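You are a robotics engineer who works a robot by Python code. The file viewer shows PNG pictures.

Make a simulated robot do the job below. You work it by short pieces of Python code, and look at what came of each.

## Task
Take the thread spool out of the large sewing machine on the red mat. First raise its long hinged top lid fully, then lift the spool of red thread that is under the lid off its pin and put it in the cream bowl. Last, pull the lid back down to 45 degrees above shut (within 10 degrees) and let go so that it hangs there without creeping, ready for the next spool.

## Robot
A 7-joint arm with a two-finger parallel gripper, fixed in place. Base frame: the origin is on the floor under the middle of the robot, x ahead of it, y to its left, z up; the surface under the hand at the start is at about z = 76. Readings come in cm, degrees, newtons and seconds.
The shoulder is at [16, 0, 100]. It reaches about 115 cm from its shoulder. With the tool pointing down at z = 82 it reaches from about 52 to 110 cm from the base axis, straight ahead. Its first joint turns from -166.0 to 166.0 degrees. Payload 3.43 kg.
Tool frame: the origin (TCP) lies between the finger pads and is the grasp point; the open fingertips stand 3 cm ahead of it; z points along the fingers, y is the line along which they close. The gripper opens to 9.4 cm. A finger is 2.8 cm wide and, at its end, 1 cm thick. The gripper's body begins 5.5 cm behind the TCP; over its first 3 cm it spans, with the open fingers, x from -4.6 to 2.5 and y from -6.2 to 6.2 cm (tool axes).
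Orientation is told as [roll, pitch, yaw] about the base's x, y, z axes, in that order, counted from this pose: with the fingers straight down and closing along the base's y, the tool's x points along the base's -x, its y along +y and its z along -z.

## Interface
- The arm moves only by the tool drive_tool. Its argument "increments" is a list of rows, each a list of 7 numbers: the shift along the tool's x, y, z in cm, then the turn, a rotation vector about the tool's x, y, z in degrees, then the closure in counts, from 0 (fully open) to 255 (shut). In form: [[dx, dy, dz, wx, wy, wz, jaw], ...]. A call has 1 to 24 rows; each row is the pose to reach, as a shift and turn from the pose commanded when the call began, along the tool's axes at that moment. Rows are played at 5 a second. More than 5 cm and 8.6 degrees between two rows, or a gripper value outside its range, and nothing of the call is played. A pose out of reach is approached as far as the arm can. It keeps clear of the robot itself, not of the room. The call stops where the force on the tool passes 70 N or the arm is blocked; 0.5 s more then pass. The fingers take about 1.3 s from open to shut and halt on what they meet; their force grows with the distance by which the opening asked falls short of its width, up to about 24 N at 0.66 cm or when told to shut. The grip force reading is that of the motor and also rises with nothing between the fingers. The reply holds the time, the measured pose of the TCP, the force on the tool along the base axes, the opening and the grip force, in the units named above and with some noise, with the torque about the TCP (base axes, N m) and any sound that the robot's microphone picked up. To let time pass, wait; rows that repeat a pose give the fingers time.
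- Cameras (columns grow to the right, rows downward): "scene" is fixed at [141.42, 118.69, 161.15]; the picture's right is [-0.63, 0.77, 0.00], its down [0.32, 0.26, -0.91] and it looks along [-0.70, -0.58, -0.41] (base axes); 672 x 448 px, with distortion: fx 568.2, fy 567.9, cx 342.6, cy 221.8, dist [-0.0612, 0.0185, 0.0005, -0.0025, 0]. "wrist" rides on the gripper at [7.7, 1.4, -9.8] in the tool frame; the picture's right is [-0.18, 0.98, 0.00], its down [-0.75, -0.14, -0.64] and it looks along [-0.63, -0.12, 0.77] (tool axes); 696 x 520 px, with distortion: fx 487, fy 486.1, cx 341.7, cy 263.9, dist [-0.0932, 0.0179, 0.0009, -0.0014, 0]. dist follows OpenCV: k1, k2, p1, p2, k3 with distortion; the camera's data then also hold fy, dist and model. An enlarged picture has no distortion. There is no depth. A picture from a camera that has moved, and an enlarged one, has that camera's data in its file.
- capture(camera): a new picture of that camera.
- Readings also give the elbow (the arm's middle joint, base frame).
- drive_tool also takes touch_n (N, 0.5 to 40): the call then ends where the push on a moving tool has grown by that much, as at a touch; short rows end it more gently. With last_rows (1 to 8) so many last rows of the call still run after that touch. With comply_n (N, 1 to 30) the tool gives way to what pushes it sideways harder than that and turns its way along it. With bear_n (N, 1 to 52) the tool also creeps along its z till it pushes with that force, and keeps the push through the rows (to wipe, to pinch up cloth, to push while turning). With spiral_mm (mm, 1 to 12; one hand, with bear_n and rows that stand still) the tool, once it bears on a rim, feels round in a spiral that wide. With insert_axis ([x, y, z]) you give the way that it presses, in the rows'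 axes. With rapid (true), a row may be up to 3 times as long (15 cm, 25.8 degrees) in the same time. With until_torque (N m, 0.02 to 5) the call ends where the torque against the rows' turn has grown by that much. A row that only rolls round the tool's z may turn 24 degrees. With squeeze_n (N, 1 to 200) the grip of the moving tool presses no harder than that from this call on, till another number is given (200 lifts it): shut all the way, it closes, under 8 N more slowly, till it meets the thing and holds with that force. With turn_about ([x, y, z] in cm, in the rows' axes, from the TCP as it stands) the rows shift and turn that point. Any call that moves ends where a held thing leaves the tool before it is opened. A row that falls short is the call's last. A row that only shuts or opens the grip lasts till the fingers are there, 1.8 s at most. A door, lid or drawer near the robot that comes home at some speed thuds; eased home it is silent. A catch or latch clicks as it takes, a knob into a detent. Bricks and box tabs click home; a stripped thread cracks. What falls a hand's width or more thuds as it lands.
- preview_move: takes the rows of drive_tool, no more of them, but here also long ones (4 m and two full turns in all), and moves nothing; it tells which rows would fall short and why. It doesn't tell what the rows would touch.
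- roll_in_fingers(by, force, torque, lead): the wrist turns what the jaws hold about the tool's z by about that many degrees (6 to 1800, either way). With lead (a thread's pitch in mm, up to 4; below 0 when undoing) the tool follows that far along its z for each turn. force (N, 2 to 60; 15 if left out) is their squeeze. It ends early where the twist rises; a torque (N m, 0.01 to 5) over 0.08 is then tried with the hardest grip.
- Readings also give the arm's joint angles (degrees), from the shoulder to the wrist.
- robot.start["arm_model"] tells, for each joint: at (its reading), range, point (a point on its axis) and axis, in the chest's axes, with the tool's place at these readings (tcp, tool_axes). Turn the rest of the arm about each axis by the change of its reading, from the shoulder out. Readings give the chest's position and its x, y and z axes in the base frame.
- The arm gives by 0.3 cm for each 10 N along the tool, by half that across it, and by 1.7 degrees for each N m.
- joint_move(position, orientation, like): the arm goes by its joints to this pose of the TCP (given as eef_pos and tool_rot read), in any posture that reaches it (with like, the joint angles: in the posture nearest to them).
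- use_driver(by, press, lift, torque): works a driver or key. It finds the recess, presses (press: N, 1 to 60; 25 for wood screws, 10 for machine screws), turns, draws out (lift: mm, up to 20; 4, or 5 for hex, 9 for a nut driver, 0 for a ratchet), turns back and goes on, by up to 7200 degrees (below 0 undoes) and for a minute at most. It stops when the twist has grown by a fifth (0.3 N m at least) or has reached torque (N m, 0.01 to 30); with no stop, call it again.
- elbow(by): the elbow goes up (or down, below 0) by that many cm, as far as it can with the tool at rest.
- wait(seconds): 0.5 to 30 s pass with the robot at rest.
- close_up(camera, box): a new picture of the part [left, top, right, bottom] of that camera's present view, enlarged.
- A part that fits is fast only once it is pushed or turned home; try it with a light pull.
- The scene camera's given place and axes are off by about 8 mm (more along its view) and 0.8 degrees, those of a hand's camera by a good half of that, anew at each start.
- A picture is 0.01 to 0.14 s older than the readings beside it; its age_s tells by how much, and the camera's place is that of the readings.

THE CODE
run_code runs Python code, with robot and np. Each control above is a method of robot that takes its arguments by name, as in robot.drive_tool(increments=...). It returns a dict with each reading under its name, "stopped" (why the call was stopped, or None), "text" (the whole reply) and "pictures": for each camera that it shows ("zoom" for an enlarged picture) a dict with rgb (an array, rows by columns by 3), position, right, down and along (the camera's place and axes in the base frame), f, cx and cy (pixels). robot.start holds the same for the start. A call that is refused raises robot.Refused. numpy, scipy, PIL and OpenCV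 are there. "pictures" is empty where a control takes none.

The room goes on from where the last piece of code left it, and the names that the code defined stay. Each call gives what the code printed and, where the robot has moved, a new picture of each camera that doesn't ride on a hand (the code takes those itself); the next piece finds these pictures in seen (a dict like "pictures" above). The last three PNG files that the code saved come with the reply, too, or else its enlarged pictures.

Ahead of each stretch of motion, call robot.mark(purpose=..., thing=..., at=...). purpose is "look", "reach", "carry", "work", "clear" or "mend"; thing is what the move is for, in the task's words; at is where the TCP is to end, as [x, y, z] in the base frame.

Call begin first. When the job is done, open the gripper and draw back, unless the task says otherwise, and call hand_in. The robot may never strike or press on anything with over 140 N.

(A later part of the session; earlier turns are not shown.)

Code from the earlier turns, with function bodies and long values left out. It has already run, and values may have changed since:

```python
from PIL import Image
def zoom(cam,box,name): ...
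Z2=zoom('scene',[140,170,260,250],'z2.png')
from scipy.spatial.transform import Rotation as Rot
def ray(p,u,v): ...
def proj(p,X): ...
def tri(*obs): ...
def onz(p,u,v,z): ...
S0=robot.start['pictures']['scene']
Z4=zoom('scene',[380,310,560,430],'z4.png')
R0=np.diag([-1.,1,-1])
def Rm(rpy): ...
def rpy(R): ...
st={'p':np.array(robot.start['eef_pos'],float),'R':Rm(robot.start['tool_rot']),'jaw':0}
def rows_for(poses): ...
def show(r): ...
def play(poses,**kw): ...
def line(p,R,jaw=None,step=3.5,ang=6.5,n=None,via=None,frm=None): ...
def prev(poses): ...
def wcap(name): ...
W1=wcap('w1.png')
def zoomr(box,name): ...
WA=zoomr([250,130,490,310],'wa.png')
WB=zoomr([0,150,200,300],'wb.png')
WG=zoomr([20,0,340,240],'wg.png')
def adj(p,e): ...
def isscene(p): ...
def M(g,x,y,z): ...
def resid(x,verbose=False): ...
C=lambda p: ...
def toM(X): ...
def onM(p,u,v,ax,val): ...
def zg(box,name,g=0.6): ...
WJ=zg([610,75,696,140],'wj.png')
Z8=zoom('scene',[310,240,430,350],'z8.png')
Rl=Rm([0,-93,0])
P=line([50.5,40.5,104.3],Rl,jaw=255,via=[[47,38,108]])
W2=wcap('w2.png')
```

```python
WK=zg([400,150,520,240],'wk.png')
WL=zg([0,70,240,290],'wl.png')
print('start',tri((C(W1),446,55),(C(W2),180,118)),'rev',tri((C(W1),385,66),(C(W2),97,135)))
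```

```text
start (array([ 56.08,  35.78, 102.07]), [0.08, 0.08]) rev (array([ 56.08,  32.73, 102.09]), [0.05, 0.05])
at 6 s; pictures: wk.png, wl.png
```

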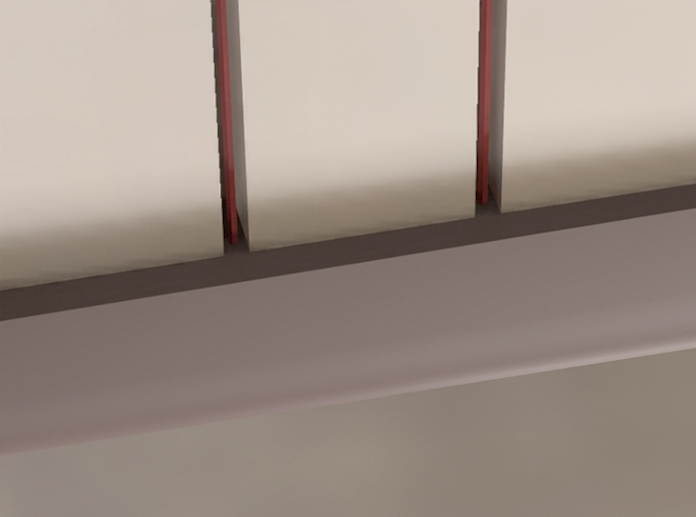

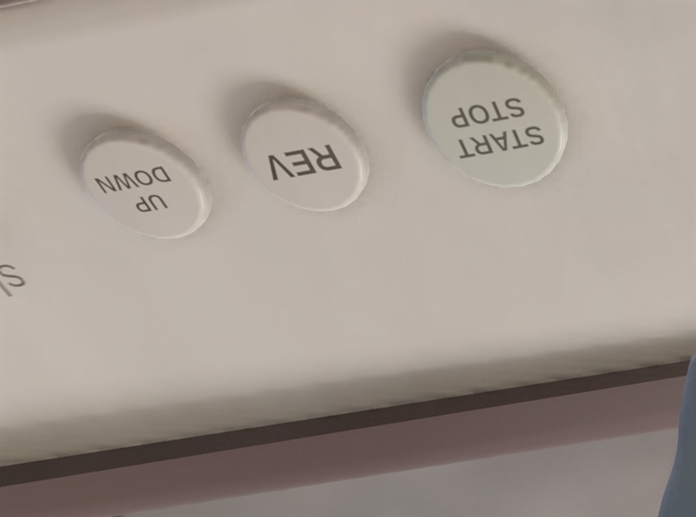

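```python
for z in (106.7,106.86,107.0):
    print(z,[onz(C(WK),u,v,z) for u,v in [(250,251),(252,280),(475,217),(477,245),(0,289),(0,321)]],[onz(C(WL),u,v,z) for u,v in [(0,466),(0,487),(680,361),(680,377)]])
# lip edge from both views
def plane(p,a,b):
    o,d1=ray(C(p),*a);_,d2=ray(C(p),*b);n=np.cross(d1,d2);return n,n@o
n1,c1=plane(WA,(0,135),(662,27)); n2,c2=plane(WK,(0,321),(696,210))
for y in (35,40.5,45): print(np.linalg.solve(np.array([n1,n2,[0,1,0]]),[c1,c2,y]).round(2))
```

```text
106.7 [array([ 56.05,  44.4 , 106.7 ]), array([ 55.72,  44.36, 106.7 ]), array([ 56.05,  45.87, 106.7 ]), array([ 55.74,  45.81, 106.7 ]), array([ 56.04,  42.74, 106.7 ]), array([ 55.68,  42.7 , 106.7 ])] [array([ 55.87,  24.21, 106.7 ]), array([ 55.23,  24.62, 106.7 ]), array([ 56.  ,  37.33, 106.7 ]), array([ 55.53,  37.38, 106.7 ])]
106.86 [array([ 56.27,  44.43, 106.86]), array([ 55.94,  44.39, 106.86]), array([ 56.28,  45.93, 106.86]), array([ 55.96,  45.87, 106.86]), array([ 56.26,  42.75, 106.86]), array([ 55.9 ,  42.71, 106.86])] [array([ 56.09,  23.94, 106.86]), array([ 55.44,  24.36, 106.86]), array([ 56.22,  37.26, 106.86]), array([ 55.75,  37.31, 106.86])]
107.0 [array([ 56.47,  44.46, 107.  ]), array([ 56.13,  44.42, 107.  ]), array([ 56.47,  45.97, 107.  ]), array([ 56.15,  45.91, 107.  ]), array([ 56.46,  42.75, 107.  ]), array([ 56.09,  42.72, 107.  ])] [array([ 56.29,  23.7 , 107.  ]), array([ 55.62,  24.13, 107.  ]), array([ 56.42,  37.19, 107.  ]), array([ 55.94,  37.25, 107.  ])]
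[ 55.91  35.   106.98]
[ 55.99  40.5  106.96]
[ 56.06  45.   106.95]
at 6 s; pictures: none, as the robot has not moved
```

```python
for a,b in [(((324,315),(218,0)),((250,251),(238,0))),(((611,267),(514,0)),((501,212),(506,0)))]:
    n1,c1=plane(WJ,*a); n2,c2=plane(WK,*b)
    o,d=ray(C(WK),*b[0]); t=(c1-n1@o)/(n1@d); print('slot top',(o+t*d).round(2))
n1,c1=plane(WJ,(0,368),(696,254)); n2,c2=plane(WK,(0,321),(696,210))
for y in (44.4,46): print(np.linalg.solve(np.array([n1,n2,[0,1,0]]),[c1,c2,y]).round(2))
WM=zg([425,172,495,212],'wm.png',0.5)
def zs(box,name,g=1):
    p=robot.close_up(camera='scene', box=box)['pictures']['zoom']
    a=p['rgb'].astype(float); Image.fromarray((255*(a/255)**g).astype('uint8')).save(name); return p
Z10=zs([364,240,391,262],'z10.png',0.7)
Z11=zs([275,240,345,287],'z11.png',1.5)
```

```text
slot top [ 56.37  44.45 106.93]
slot top [ 56.32  46.11 106.88]
[ 56.03  44.4  106.93]
[ 56.06  46.   106.93]
at 6 s; pictures: wm.png, z10.png, z11.png
```

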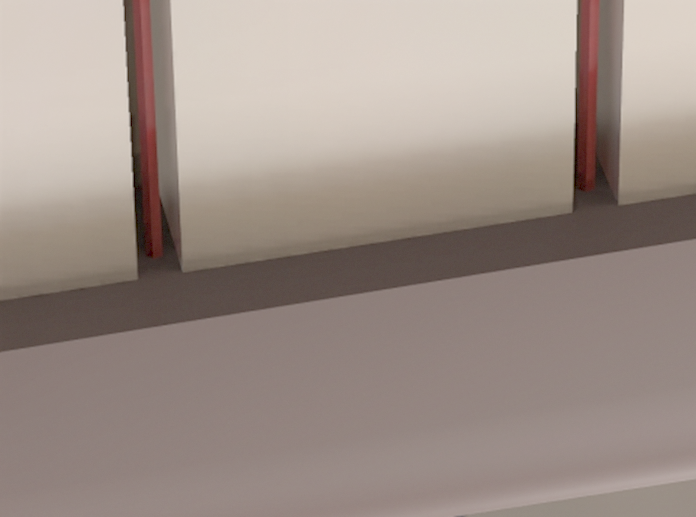

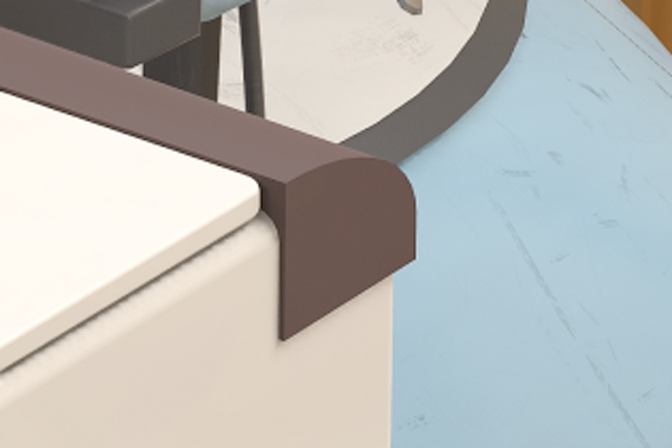

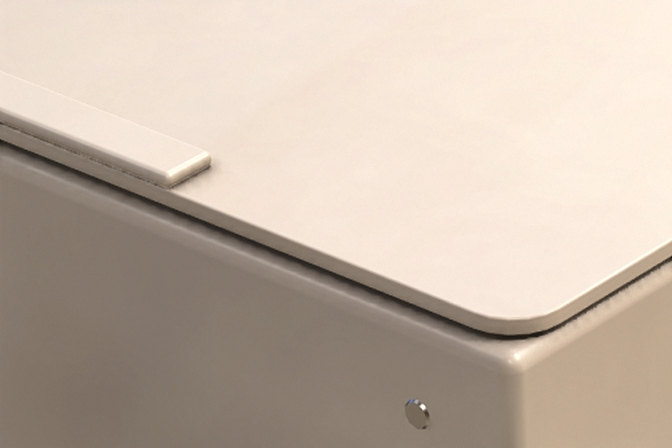

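```python
robot.mark(purpose="reach",thing="front lip of the top lid",at=[53.2,40.5,105.2])
Rl=Rm([0,-84,0])
P=line([52.6,40.5,105.2],Rl,n=5)+[(np.array([52.6+0.1*i,40.5,105.2]),Rl,255) for i in range(1,11)]
r=play(P,touch_n=2)
W3=wcap('w3.png')
```

```text
{'stopped': "stopped in row 13: the force on the tool changed by as much as was asked; the commanded pose now lies on the row's line, as far along as the tool got", 'clock': 9.7, 'eef_pos': [53.26, 40.7, 105.27], 'tool_rot': [1.6, -84.2, -1.8], 'contact_force': [-1.0, -1.4, 0.1], 'moment': [0.0, -0.01, -0.02], 'finger_gap': 0.0, 'grip_force': 18.0, 'joint angles': [-26.3, 27.8, 48.4, 134.3, -113.0, 94.0, 148.7], 'elbow': [37.67, 14.27, 142.59]}
["joints allow a turn about the tool's z of: [30.0, -320.0]", "stopped in row 13: the force on the tool changed by as much as was asked; the commanded pose now lies on the row's line, as far along as the tool got"]
at 10 s; pictures: scene, w3.png
```

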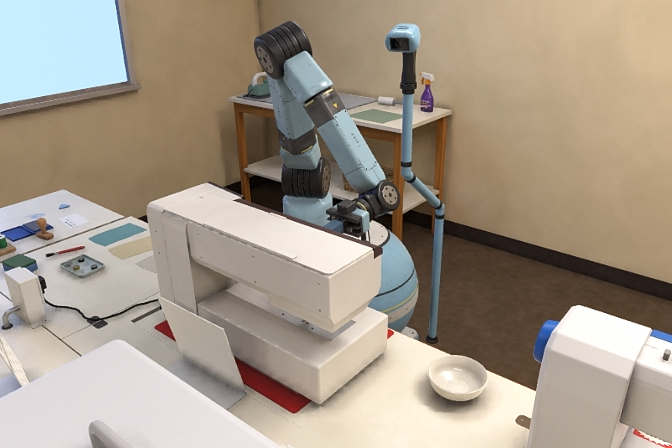

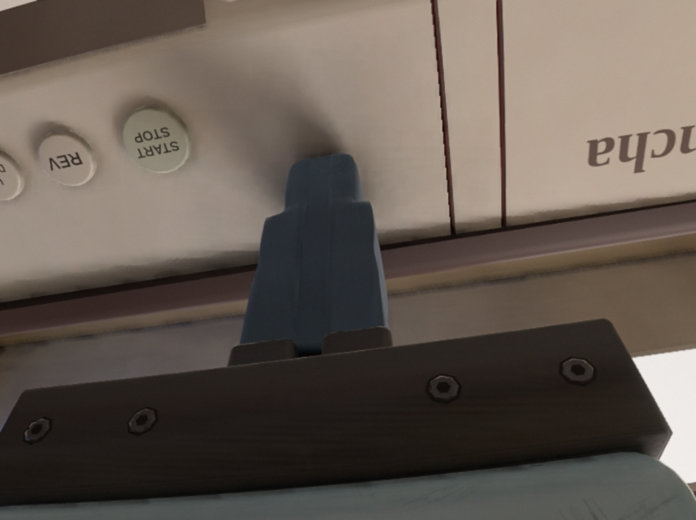

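```python
robot.mark(purpose="work",thing="top lid, lift by its front lip",at=[53.2,40.6,107.0])
P=[(np.array([53.2,40.65,105.27+0.15*i]),st['R'],255) for i in range(1,13)]
r=play(P,touch_n=8)
W4=wcap('w4.png')
Z12=zs([280,205,400,285],'z12.png')
```

```text
{'stopped': "stopped in row 8: the force on the tool changed by as much as was asked; the commanded pose now lies on the row's line, as far along as the tool got", 'clock': 11.8, 'eef_pos': [53.25, 40.52, 106.0], 'tool_rot': [1.6, -84.2, -1.9], 'contact_force': [-0.4, -0.3, 0.4], 'moment': [0.01, 0.04, 0.02], 'finger_gap': 0.0, 'grip_force': 17.6, 'joint angles': [-25.8, 26.5, 48.8, 134.3, -112.4, 93.0, 147.9], 'elbow': [37.09, 13.66, 143.34]}
["joints allow a turn about the tool's z of: [30.0, -320.0]", "stopped in row 8: the force on the tool changed by as much as was asked; the commanded pose now lies on the row's line, as far along as the tool got"]
at 12 s; pictures: scene, w4.png, z12.png
```

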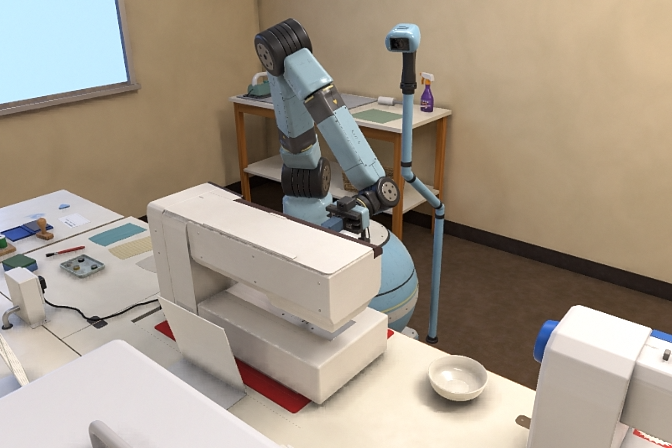

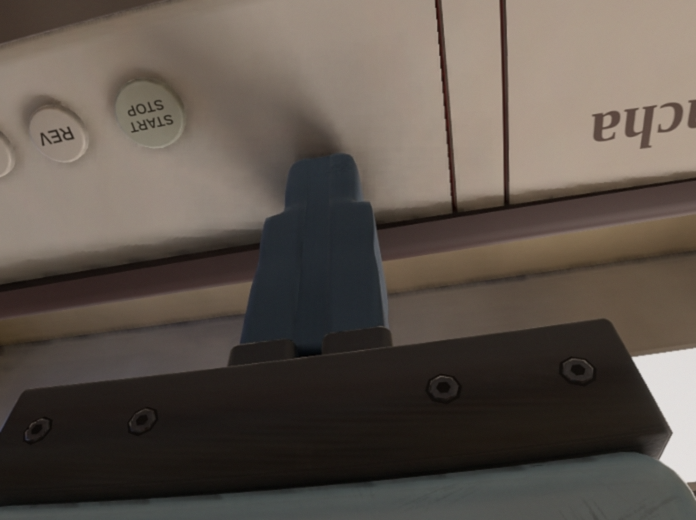

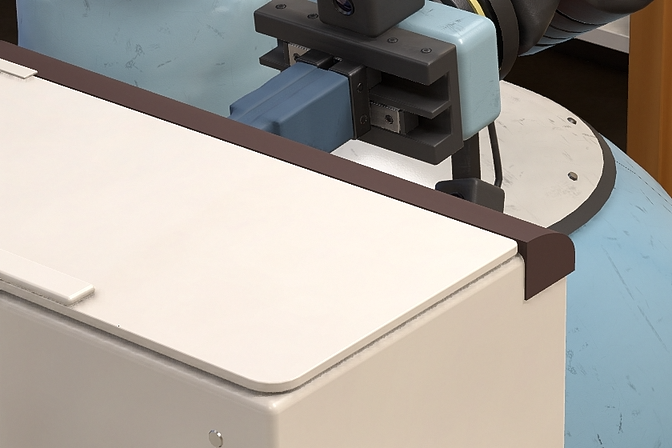

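```python
print('lid bottom edge',[onz(C(Z10),u,v,108.87) for u,v in [(0,372),(130,294),(255,217)]])
print('lid top edge',[onz(C(Z10),u,v,109.24) for u,v in [(0,334),(130,258),(250,188)]])
print('strip end',onz(C(Z10),287,183,109.32))
print('bar',onz(C(Z11),211,166,109.27),onz(C(Z11),168,189,109.27),'rear edge',onz(C(Z11),330,254,109.25),'body corner',onz(C(Z11),519,356,108.65))
def Ry(a): return Rot.from_euler('y',a,degrees=True).as_matrix()
def Rx(a): return Rot.from_euler('x',a,degrees=True).as_matrix()
def Rz(a): return Rot.from_euler('z',a,degrees=True).as_matrix()
Re=Rx(-14)@Ry(-68)@R0
gap=8.0; jawE=round(255*(1-gap/9.4)); cor=np.array([1.4,gap/2,3.0])
c0=np.array([60.9,58.0,108.85]); H=np.array([72.2,58.0,109.1])
def arcpose(th,lim=58):
    R=Ry(min(th,lim))@Re; c=H+Ry(th)@(c0-H); return (c-R@cor,R,jawE)
hov=c0+[0,0.3,1.3]-Re@cor; print(hov,rpy(Re))
P=line(hov,Re,jaw=jawE,via=[[48,41,105.5],[49,46,116],[56,54,116]],step=3)
for p,R,j in P:
    g=9.4*(1-j/255); pts=np.array([p+R@np.array([a*1.4,b*(g/2+0.5),3]) for a in(-1,1) for b in (-1,1)])
    print(p.round(1),j,'tip xmax',pts[:,0].max().round(1),'zmin',pts[:,2].min().round(1),'cam',(p+R@[7.7,1.4,-9.8]).round(1))
prev(P+[arcpose(t) for t in (0,15,30,45,60,75,90,105,115)])
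```

```text
lid bottom edge [array([ 64.95,  58.2 , 108.87]), array([ 62.23,  58.22, 108.87]), array([ 59.48,  58.2 , 108.87])]
lid top edge [array([ 64.68,  57.99, 109.24]), array([ 61.99,  58.03, 109.24]), array([ 59.43,  58.08, 109.24])]
strip end [ 59.14  58.47 109.32]
bar [ 71.47  48.77 109.27] [ 72.73  48.76 109.27] rear edge [ 72.71  53.2  109.25] body corner [ 72.7   58.11 108.65]
[ 58.64289767  55.00472221 113.46762466] [-33.6 -64.1  30.9]
[ 52.6  40.6 106. ] 249 tip xmax 55.7 zmin 104.3 cam [42.  42.  99.4]
[ 51.   41.3 106.8] 230 tip xmax 54.2 zmin 105.0 cam [ 40.3  42.7 100.5]
[ 50.2  43.  109. ] 202 tip xmax 53.4 zmin 107.0 cam [ 39.3  44.2 103. ]
[ 50.5  45.  111. ] 174 tip xmax 53.8 zmin 108.9 cam [ 39.4  46.1 105.4]
[ 51.5  47.2 112.7] 146 tip xmax 54.8 zmin 110.4 cam [ 40.1  48.1 107.5]
[ 52.9  49.4 114. ] 119 tip xmax 56.2 zmin 111.4 cam [ 41.4  50.2 109.1]
[ 54.7  51.6 114.6] 91 tip xmax 58.0 zmin 111.8 cam [ 43.   52.3 110.1]
[ 56.7  53.7 114.5] 63 tip xmax 60.0 zmin 111.4 cam [ 44.8  54.2 110.5]
[ 58.2  54.8 113.9] 44 tip xmax 61.5 zmin 110.5 cam [ 46.2  55.3 110.1]
[ 58.6  55.  113.5] 38 tip xmax 61.9 zmin 110.0 cam [ 46.7  55.5 109.8]
every row is in reach
at 12 s; pictures: scene
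```

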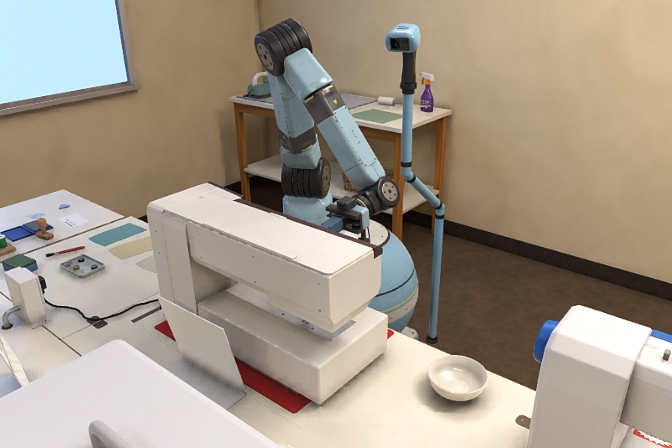

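```python
hov=np.array([60.9,58.4,110.1])-Re@cor
robot.mark(purpose="reach",thing="end edge of the top lid",at=hov.round(1).tolist())
P=line(hov,Re,jaw=jawE,via=[[48,41,105.5],[49,46,116],[56,54,116]],n=13)
r=play(P)
W5=wcap('w5.png')
Z13=zs([345,222,405,262],'z13.png',0.8)
def corner(r): return np.array(r['eef_pos'])+Rm(r['tool_rot'])@np.array([1.4,r['finger_gap']/2,3.0])
cc=corner(r); print(cc,proj(C(Z13),cc),proj(C(W5),cc))
u,v=proj(C(W5),cc)[0]
WN=zg([int(u-60),int(v-70),int(u+60),int(v+20)],'wn.png',0.8); print(proj(C(WN),cc))
```

```text
{'stopped': None, 'clock': 14.7, 'eef_pos': [58.67, 55.12, 113.3], 'tool_rot': [-33.8, -63.9, 31.2], 'contact_force': [-1.0, 1.1, 1.0], 'moment': [0.04, 0.02, 0.0], 'finger_gap': 7.91, 'grip_force': 0.0, 'joint angles': [-30.0, 32.0, 51.1, 103.5, -96.6, 85.3, 106.8], 'elbow': [38.93, 17.04, 140.84]}
["joints allow a turn about the tool's z of: [60.0, -280.0]"]
[ 60.91014164  58.36786846 109.97808175] [[264.24466027 295.31572182]] [[457.32194946 139.58043655]]
[[342.36603761 406.39264905]]
at 15 s; pictures: scene, w5.png, z13.png, wn.png
```

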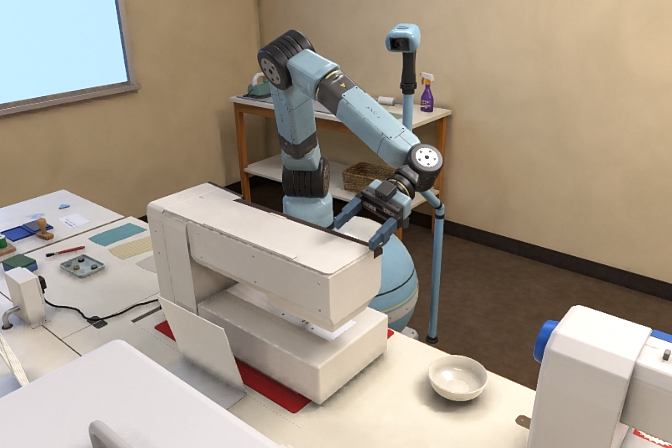

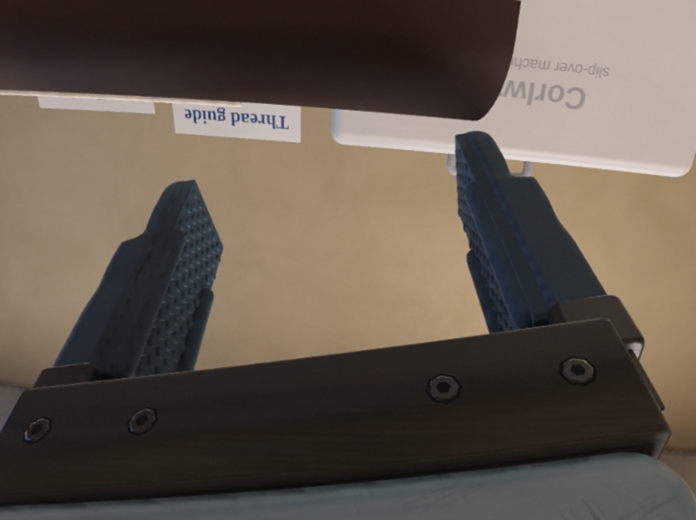

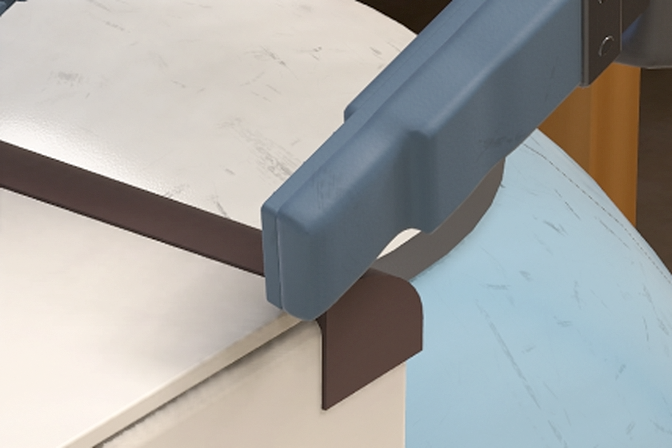

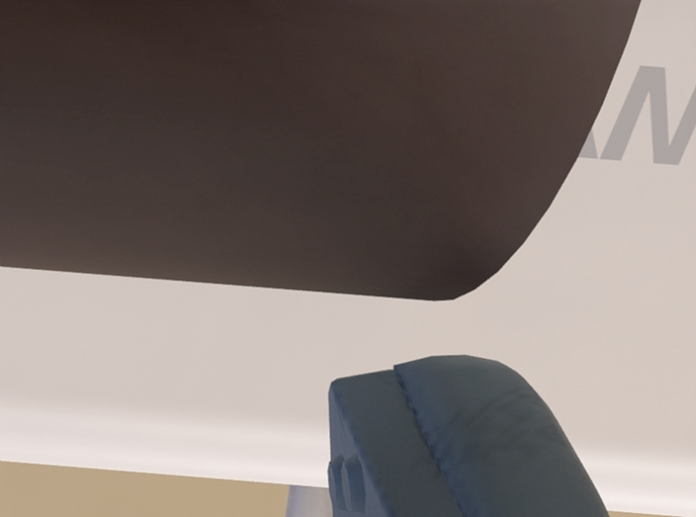

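```python
print('corner',tri((C(Z13),266,303),(C(WN),330,379)))
print('strip top-back',tri((C(Z10),287,183),(C(WN),440,300)))
def onx(p,u,v,x):
    o,d=ray(p,u,v);return (o+d*(x-o[0])/d[0]).round(2)
def ony(p,u,v,y):
    o,d=ray(p,u,v);return (o+d*(y-o[1])/d[1]).round(2)
print('wrist: corner',onx(C(WN),330,379,60.95),'strip',onx(C(WN),440,300,59.14),onx(C(W5),520,3,56.2),onx(C(WN),0,266,59.14))
print('scene: corner',onx(C(Z13),266,303,60.95),'strip',onx(C(Z10),287,183,59.14),onx(C(Z10),416,259,56.2))
print(C(WN)['position'])
for z in (109.32,109.4):
    s=onz(C(Z10),287,183,z); print(s,'lid front end top/bottom',onx(C(Z10),260,186,s[0]),onx(C(Z10),260,211,s[0]),'body',onx(C(Z10),279,300,s[0]))
```

```text
corner (array([ 60.81,  58.3 , 109.81]), [0.04, 0.04])
strip top-back (array([ 59.2 ,  58.47, 109.37]), [0.04, 0.04])
wrist: corner [ 60.95  58.29 109.84] strip [ 59.14  58.43 109.4 ] [ 56.2   58.38 107.17] [ 59.14  56.4  109.42]
scene: corner [ 60.95  58.44 109.87] strip [ 59.14  58.47 109.32] [ 56.2   58.5  106.99]
[ 46.2258576   55.81875675 109.42507284]
[ 59.14  58.47 109.32] lid front end top/bottom [ 59.14  58.03 109.14] [ 59.14  58.03 108.77] body [ 59.14  58.36 107.54]
[ 59.27  58.56 109.4 ] lid front end top/bottom [ 59.27  58.12 109.22] [ 59.27  58.13 108.85] body [ 59.27  58.45 107.62]
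at 15 s; pictures: none, as the robot has not moved
```

```python
p0=st['p'].copy()
robot.mark(purpose="reach",thing="end edge of the top lid",at=(p0+[0.4,-0.1,-1.05]).round(1).tolist())
P=[(p0+np.array([0.4*min(1,i/4),-0.1*min(1,i/4),-1.05*i/8]),Re,jawE) for i in range(1,9)]
r=play(P,touch_n=2.5)
Z14=zs([355,232,391,256],'z14.png',0.8)
cc=corner(r); print(cc)
WO=zg([410,70,530,160],'wo.png',0.8)
```

```text
{'stopped': "stopped in row 7: the force on the tool changed by as much as was asked; the commanded pose now lies on the row's line, as far along as the tool got", 'clock': 16.6, 'eef_pos': [59.01, 55.07, 112.78], 'tool_rot': [-33.6, -64.1, 31.2], 'contact_force': [0.1, -0.2, 1.3], 'moment': [0.07, -0.03, 0.03], 'finger_gap': 7.91, 'grip_force': 0.0, 'joint angles': [-30.0, 32.3, 50.7, 103.7, -97.1, 85.0, 107.3], 'elbow': [39.06, 17.38, 140.53]}
["joints allow a turn about the tool's z of: [60.0, -280.0]", "stopped in row 7: the force on the tool changed by as much as was asked; the commanded pose now lies on the row's line, as far along as the tool got"]
[ 61.24719336  58.33522346 109.47314248]
at 17 s; pictures: scene, z14.png, wo.png
```

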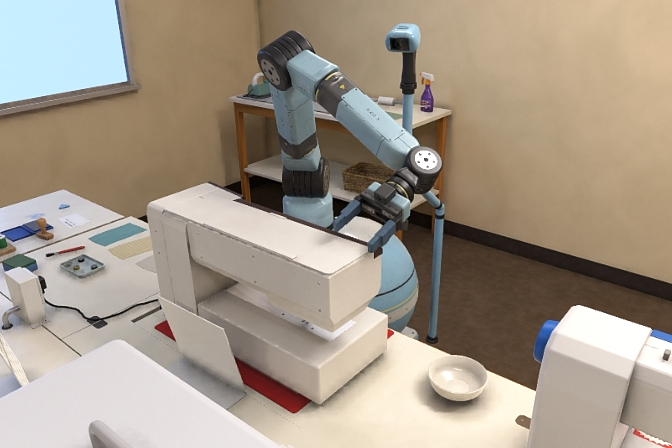

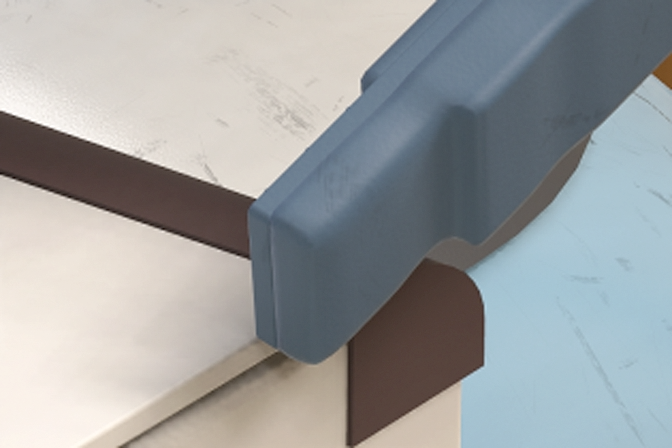

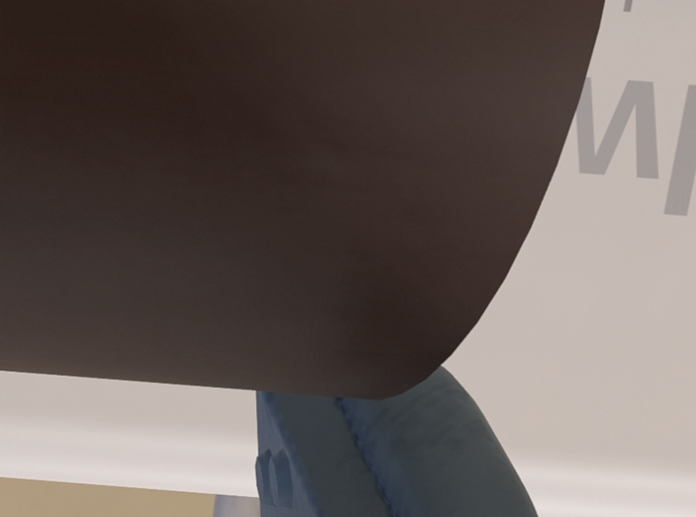

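```python
print(tri((C(Z14),258,343),(C(WO),257,365)),tri((C(Z10),287,183),(C(WO),372,400)))
p0=st['p'].copy()
robot.mark(purpose="reach",thing="end edge of the top lid",at=(p0+[0,0.2,-0.55]).round(1).tolist())
P=[(p0+np.array([0,0.2,0.03]),Re,jawE)]+[(p0+np.array([0,0.2,-0.55*i/6]),Re,jawE) for i in range(1,7)]
r=play(P,touch_n=2.5)
Z14=zs([355,232,391,256],'z14.png',0.8)
cc=corner(r); print(cc)
WO=zg([410,70,530,160],'wo.png',0.8)
```

```text
(array([ 61.27,  58.41, 109.43]), [0.06, 0.06]) (array([ 59.4 ,  58.63, 109.51]), [0.04, 0.04])
{'stopped': None, 'clock': 18.3, 'eef_pos': [58.97, 55.26, 112.42], 'tool_rot': [-33.7, -63.9, 30.5], 'contact_force': [-0.7, 0.3, 0.1], 'moment': [0.04, -0.02, -0.01], 'finger_gap': 7.86, 'grip_force': 0.1, 'joint angles': [-30.5, 32.9, 50.3, 103.3, -97.0, 85.6, 107.7], 'elbow': [39.97, 17.88, 140.06]}
["joints allow a turn about the tool's z of: [60.0, -280.0]"]
[ 61.24313074  58.46178053 109.10542943]
at 18 s; pictures: scene, z14.png, wo.png
```

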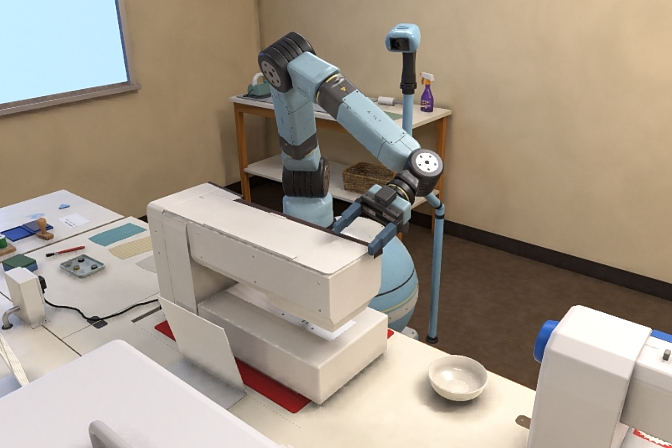

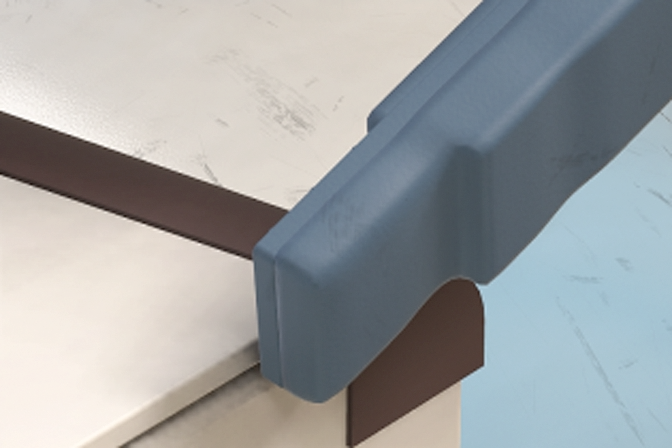

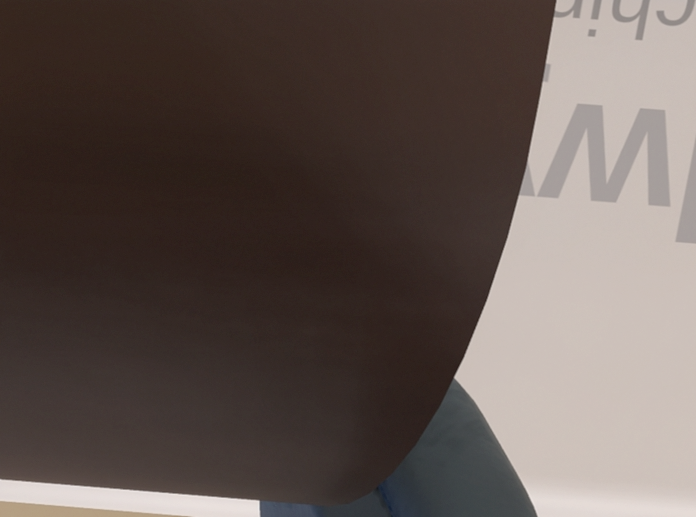

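```python
robot.mark(purpose="work",thing="end edge of the top lid, press the pad on it",at=st['p'].round(1).tolist())
r=play([(st['p'],Re,255)],squeeze_n=6)
Z15=zs([355,232,391,256],'z15.png',0.8)
cc=corner(r); print(cc)
```

```text
{'stopped': None, 'clock': 23.4, 'eef_pos': [59.05, 55.45, 112.21], 'tool_rot': [-33.1, -64.2, 30.8], 'contact_force': [1.3, 8.0, -1.5], 'moment': [0.2, -0.02, 0.12], 'finger_gap': 7.16, 'grip_force': 3.4, 'joint angles': [-30.4, 32.9, 50.3, 103.6, -97.5, 85.0, 108.0], 'elbow': [39.74, 17.63, 140.32]}
['mean force: [1.4, 7.17, -0.89]', "joints allow a turn about the tool's z of: [60.0, -280.0]"]
[ 61.2852934   58.36665905 109.00485361]
at 24 s; pictures: scene, z15.png
```

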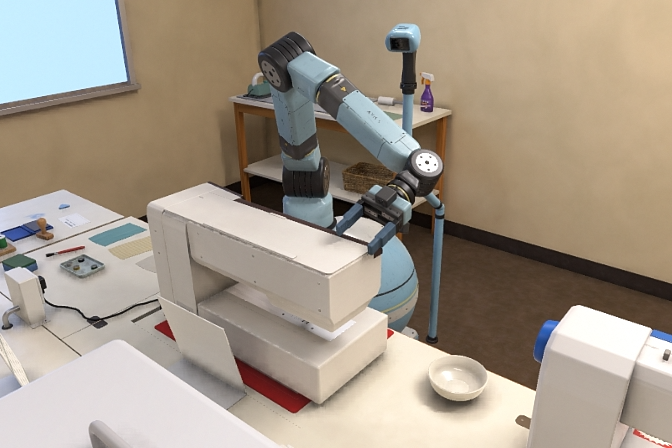

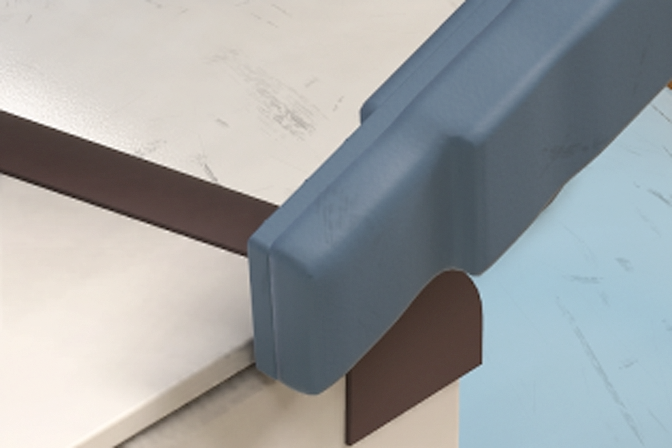

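```python
ZH0=zs([275,240,345,287],'zh0.png',1.5)
ZK0=zs([140,190,210,237],'zk0.png',1.5)
H=np.array([72.2,58.0,109.2])
pS=st['p'].copy(); RS=st['R'].copy()
def arc(th,H): return (H+Ry(th)@(pS-H),Ry(th)@RS,255)
P=[arc(t,H) for t in (0,0.7,2,4,6.5,9,11,12)]
robot.mark(purpose="work",thing="top lid, raise it",at=P[-1][0].round(1).tolist())
r=play(P,squeeze_n=10)
Z16=zs([330,205,405,255],'z16.png',0.8)
ZH1=zs([275,240,345,287],'zh1.png',1.5)
ZK1=zs([140,190,210,237],'zk1.png',1.5)
print(corner(r))
```

```text
{'stopped': None, 'clock': 28.2, 'eef_pos': [59.8, 55.79, 114.96], 'tool_rot': [-21.9, -53.3, 21.3], 'contact_force': [0.9, 16.4, -1.4], 'moment': [0.5, 0.03, 0.19], 'finger_gap': 6.21, 'grip_force': 7.3, 'joint angles': [-26.0, 31.6, 54.7, 97.5, -85.4, 80.0, 97.0], 'elbow': [39.99, 15.57, 141.09]}
["joints allow a turn about the tool's z of: [70.0, -260.0]"]
[ 61.3248708   58.27567266 111.48189341]
at 29 s; pictures: scene, z16.png, zh1.png, zk1.png
```

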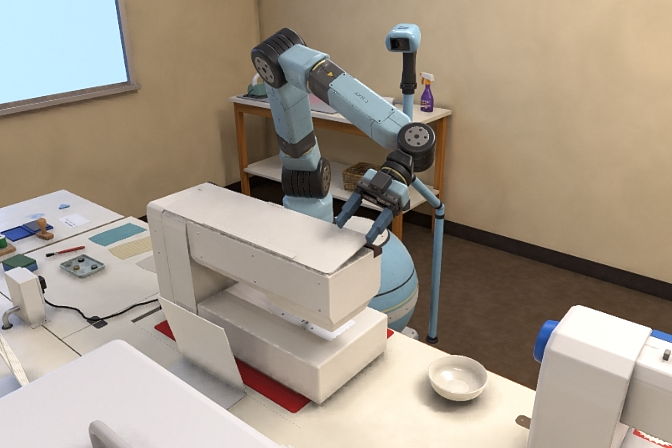

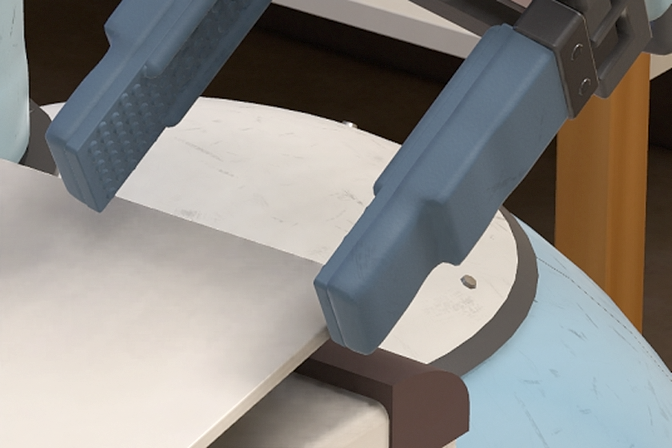

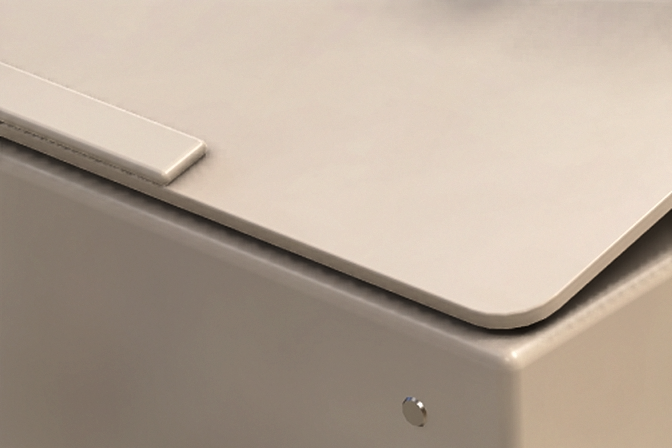

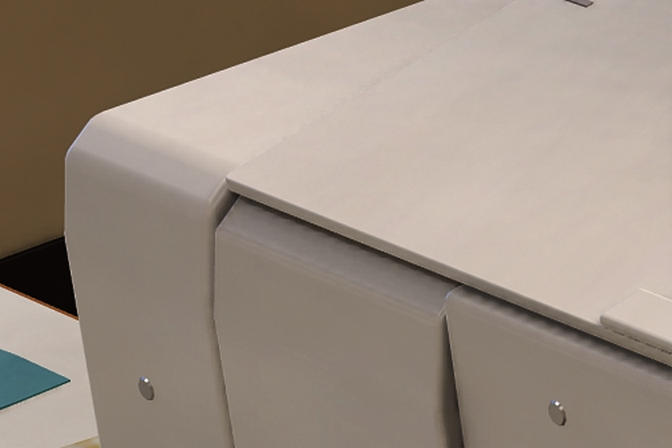

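```python
H=np.array([72.7,58.0,109.2])
pS=st['p'].copy(); RS=st['R'].copy()
P=[arc(t,H) for t in (1,4,8.5,13,18,23,28,33,37.5,41.5,44,45)]
robot.mark(purpose="work",thing="top lid, raise it",at=P[-1][0].round(1).tolist())
r=play(P)
cc=corner(r); print(cc)
u,v=proj(C(S0),cc)[0]
Z17=zs([int(u-30),int(v-22),int(u+30),int(v+18)],'z17.png',0.8)
ZH2=zs([275,240,345,287],'zh2.png',1.2)
W6=wcap('w6.png')
```

```text
{'stopped': None, 'clock': 31.9, 'eef_pos': [67.36, 55.85, 122.42], 'tool_rot': [-6.3, -9.8, 13.0], 'contact_force': [-3.9, 17.2, 2.4], 'moment': [0.61, 0.11, -0.13], 'finger_gap': 5.91, 'grip_force': 8.8, 'joint angles': [-20.5, 44.0, 65.7, 60.3, -51.3, 96.7, 59.5], 'elbow': [48.19, 16.36, 134.55]}
["joints allow a turn about the tool's z of: [120.0, -240.0]"]
[ 65.9774406   58.20736254 118.92380259]
at 33 s; pictures: scene, z17.png, zh2.png, w6.png
```

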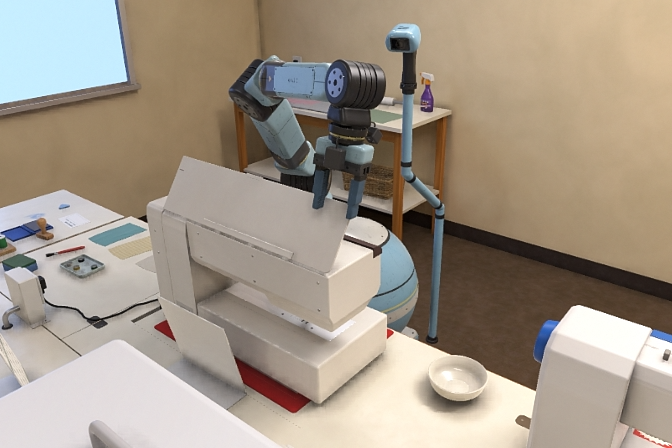

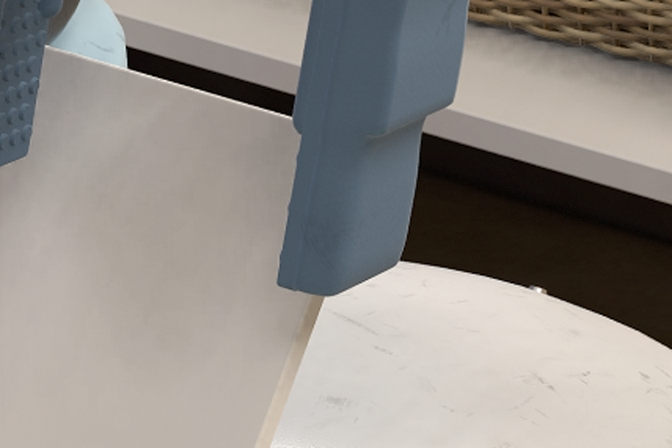

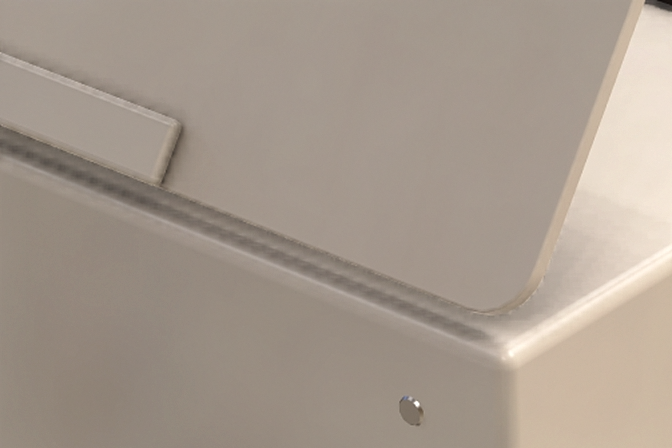

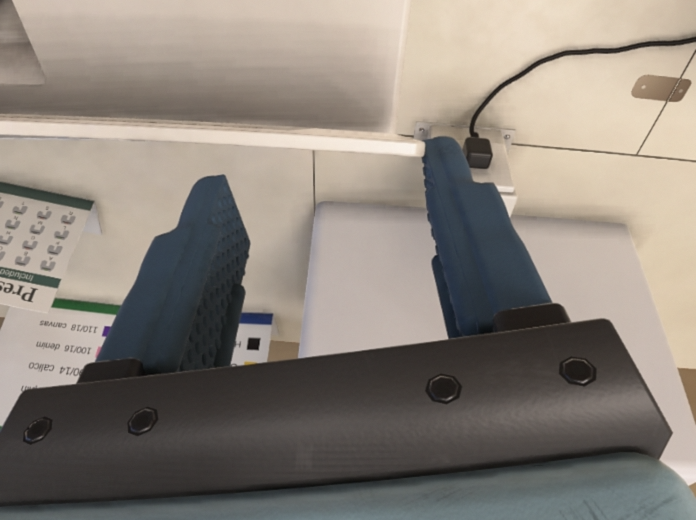

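```python
Z18=zs([150,145,240,225],'z18.png',1.0)
a0=[ony(C(Z11),170,178,48.7),ony(C(Z11),209,155,48.7)]
a1=[ony(C(ZH2),164,187,48.7),ony(C(ZH2),181,126,48.7)]
print(a0,a1)
A=(np.eye(3)-Ry(57))[np.ix_([0,2],[0,2])]
for a,b in zip(a0,a1): print('hinge',np.linalg.solve(A,(b-Ry(57)@a)[[0,2]]))
c_a=np.array([61.27,58.3,109.03]); c_b=np.array([65.98,58.3,118.92])
for hx in (72.4,72.7,73.0):
    for hz in (109.1,109.3,109.5): print(hx,hz,round(np.hypot(*(c_b-[hx,0,hz])[[0,2]])-np.hypot(*(c_a-[hx,0,hz])[[0,2]]),2),end=' | ')
print()
H=np.array([72.65,58,109.3])
pS=st['p'].copy(); RS=st['R'].copy(); cor=np.array([1.4,5.91/2,3.0]); cS=pS+RS@cor
def arc2(t,k=0.22):
    R=Ry(t*k)@RS; return (H+Ry(t)@(cS-H)-R@cor,R,255)
for k in (0.2,0.35,0.5): prev([arc2(t,k) for t in range(5,61,5)])
```

```text
[array([ 72.6 ,  48.7 , 109.45]), array([ 71.44,  48.7 , 109.49])] [array([ 72.78,  48.7 , 109.32]), array([ 72.2 ,  48.7 , 110.48])]
hinge [ 72.57028489 109.21924062]
hinge [ 72.73167659 109.28512706]
72.4 109.1 0.6 | 72.4 109.3 0.43 | 72.4 109.5 0.26 | 72.7 109.1 0.47 | 72.7 109.3 0.3 | 72.7 109.5 0.13 | 73.0 109.1 0.34 | 73.0 109.3 0.18 | 73.0 109.5 0.01 | 
would fall short: row 11, 12 (row 11: joint 6 at its end (1 is at the shoulder); short by 1.2 cm and 1.0 degrees; no clear posture reaches the last pose from here; it does with the tool turned by [25.0, -16.0, 1.0] degrees about the base axes)
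would fall short: row 8, 9, 10, 11, 12 (row 8: joint 6 at its end (1 is at the shoulder); short by 0.5 cm and 1.0 degrees; no clear posture reaches the last pose from here)
would fall short: row 7, 8, 9, 10, 11, 12 (row 7: joint 6 at its end (1 is at the shoulder); short by 0.9 cm and 2.0 degrees; no clear posture reaches the last pose from here)
at 35 s; pictures: scene, z18.png
```

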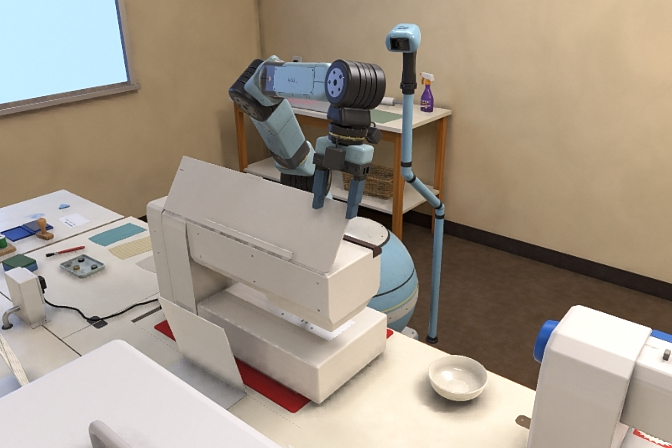

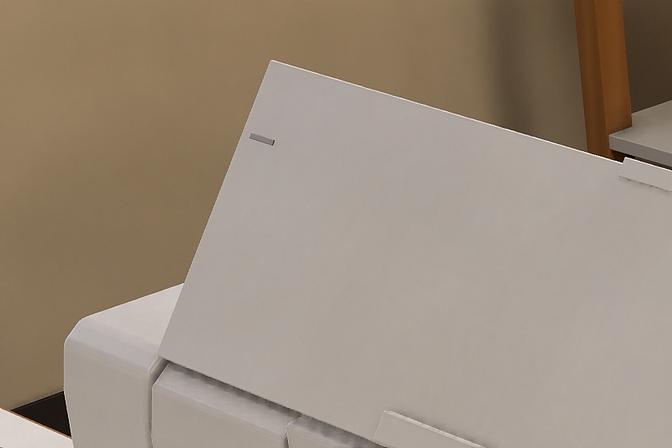

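```python
def lidangle(p,u,v):
    a=ony(C(Z2),386,124,6.49); b=ony(C(p),u,v,6.45); h=np.array([72.85,109.27])
    f=lambda q:np.degrees(np.arctan2(q[2]-h[1],h[0]-q[0]))
    return round(f(b)-f(a),1),round(float(np.hypot(b[0]-h[0],b[2]-h[1])),2),b
print(lidangle(Z18,272,60))
ts=[1,3,5.5,8,11,14,17,20,23,26,28,30]+[30+1.2*i for i in range(1,13)]
P=[arc2(t,0.15) for t in ts]
robot.mark(purpose="work",thing="top lid, raise it fully",at=P[-1][0].round(1).tolist())
r=play(P,touch_n=4.5)
cc=corner(r); print(cc,np.degrees(np.arctan2(cc[2]-H[2],H[0]-cc[0])))
Z19=zs([120,145,230,225],'z19.png',1.0)
W7=wcap('w7.png')
```

```text
(np.float64(56.3), 13.48, array([ 65.38,   6.45, 120.49]))
{'stopped': "stopped in row 4: the force on the tool changed by as much as was asked; the commanded pose now lies on the row's line, as far along as the tool got", 'clock': 36.7, 'eef_pos': [68.09, 55.98, 122.94], 'tool_rot': [-5.5, -9.2, 12.6], 'contact_force': [-0.1, 8.1, -0.8], 'moment': [0.28, -0.04, -0.13], 'finger_gap': 5.4, 'grip_force': 4.1, 'joint angles': [-21.1, 44.6, 65.3, 58.0, -50.9, 97.3, 58.6], 'elbow': [48.14, 16.69, 134.08]}
["joints allow a turn about the tool's z of: [120.0, -230.0]", "stopped in row 4: the force on the tool changed by as much as was asked; the commanded pose now lies on the row's line, as far along as the tool got"]
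[ 66.72405655  58.13393487 119.51293667] 59.87602419833817
at 37 s; pictures: scene, z19.png, w7.png
```

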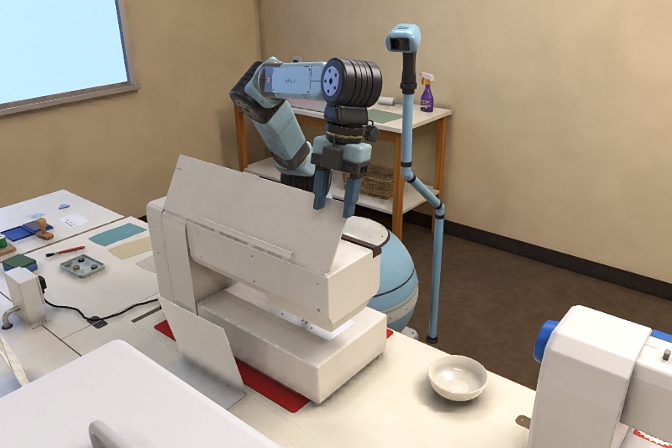

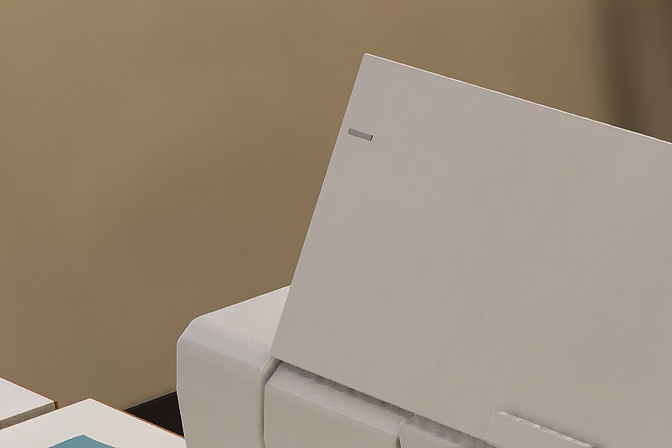

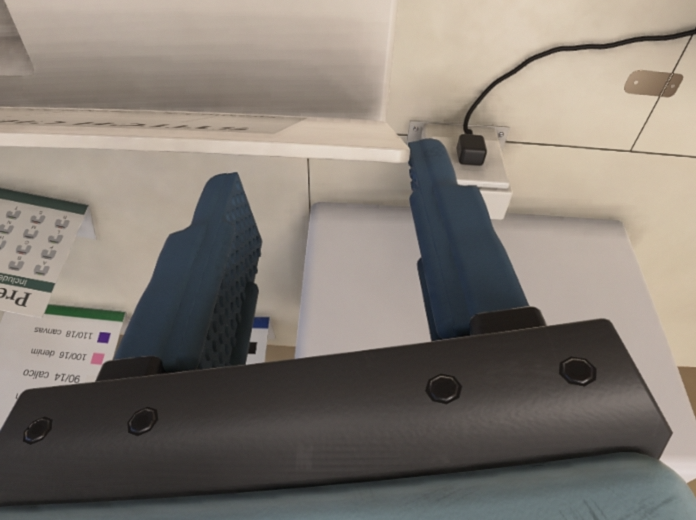

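```python
pS=st['p'].copy(); RS=st['R'].copy(); cor=np.array([1.4,5.4/2,3.0]); cS=pS+RS@cor
def arc3(t,k=0.15,yw=0.22):
    R=Rz(t*yw)@Ry(t*k)@RS; return (H+Ry(t)@(cS-H)-R@cor,R,255)
ts=[0.7,2.5,5.5,9,12.5,16,19.5,23,25.5,27]
P=[arc3(t) for t in ts]
robot.mark(purpose="work",thing="top lid, raise it fully",at=P[-1][0].round(1).tolist())
r=play(P,squeeze_n=7)
cc=corner(r); print(cc,np.degrees(np.arctan2(cc[2]-H[2],H[0]-cc[0])))
Z19=zs([110,145,220,225],'z19.png',1.0)
W7=wcap('w7.png')
```

```text
{'stopped': None, 'clock': 40.1, 'eef_pos': [73.64, 56.33, 124.34], 'tool_rot': [-4.4, -5.3, 18.6], 'contact_force': [-1.9, 12.7, 2.4], 'moment': [0.45, 0.13, -0.2], 'finger_gap': 4.85, 'grip_force': 5.9, 'joint angles': [-26.8, 50.3, 62.8, 39.9, -52.3, 104.5, 42.9], 'elbow': [49.59, 21.28, 130.29]}
["joints allow a turn about the tool's z of: [130.0, -220.0]"]
[ 71.89916214  58.05240326 121.04706277] 86.3427965018132
at 41 s; pictures: scene, z19.png, w7.png
```

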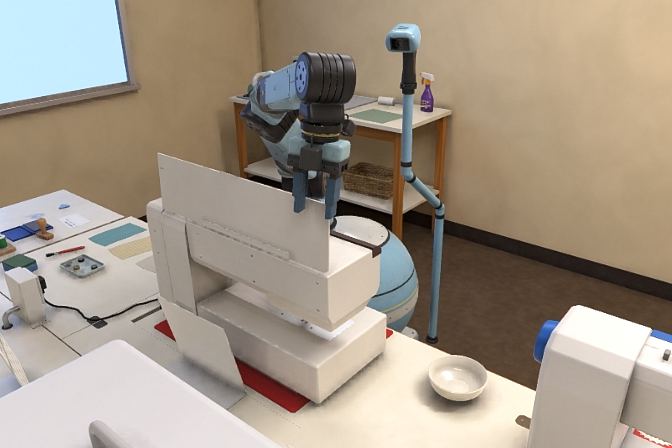

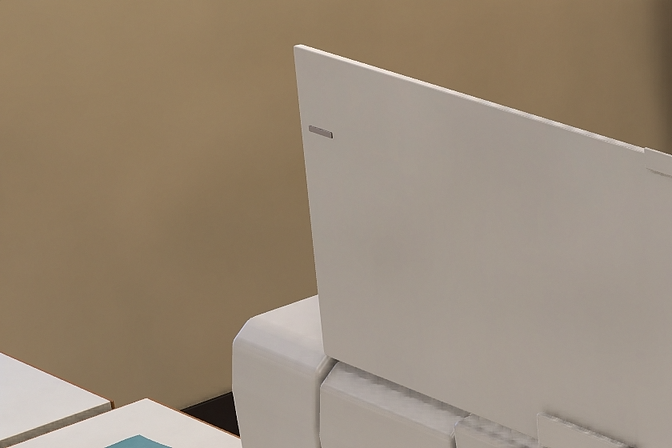

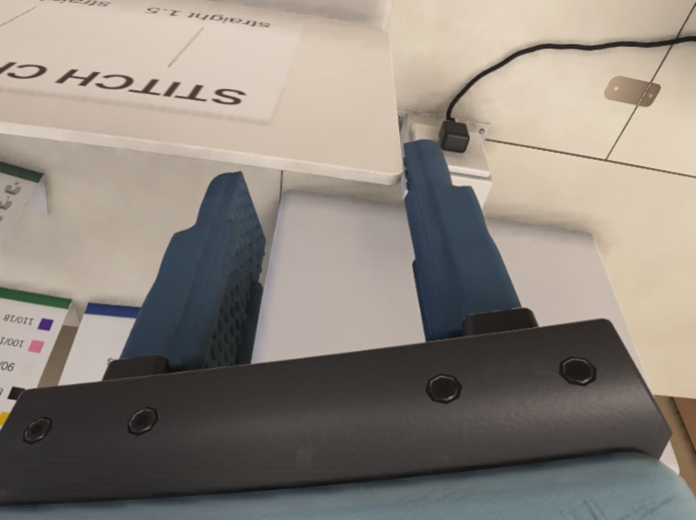

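```python
print(lidangle(Z19,294,46))
pS=st['p'].copy(); RS=st['R'].copy(); cor=np.array([1.4,4.85/2,3.0]); cS=pS+RS@cor
P=[arc3(1.0*i,0.0,0.1) for i in range(1,25)]
pv=prev(P)
if 'every row' in pv['text']:
    robot.mark(purpose="work",thing="top lid, raise it fully",at=P[-1][0].round(1).tolist())
    r=play(P,touch_n=6)
    cc=corner(r); print(cc,np.degrees(np.arctan2(cc[2]-H[2],H[0]-cc[0])))
    Z19=zs([110,145,220,225],'z19.png',1.0)
    W7=wcap('w7.png')
```

```text
(np.float64(87.6), 13.62, array([ 72.28,   6.45, 122.88]))
every row is in reach
{'stopped': "stopped in row 12: the force on the tool changed by as much as was asked; the commanded pose now lies on the row's line, as far along as the tool got", 'clock': 45.6, 'eef_pos': [75.78, 56.35, 124.24], 'tool_rot': [-4.6, -5.2, 19.9], 'contact_force': [0.9, 5.1, 0.3], 'moment': [0.27, 0.02, 0.06], 'finger_gap': 4.37, 'grip_force': 5.8, 'joint angles': [-29.5, 52.5, 60.9, 32.9, -53.8, 106.4, 37.4], 'elbow': [49.57, 23.47, 128.73]}
["joints allow a turn about the tool's z of: [140.0, -210.0]", "stopped in row 12: the force on the tool changed by as much as was asked; the commanded pose now lies on the row's line, as far along as the tool got"]
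[ 74.07934728  57.79476744 120.96057133] 96.98842645026433
at 46 s; pictures: scene, z19.png, w7.png
```

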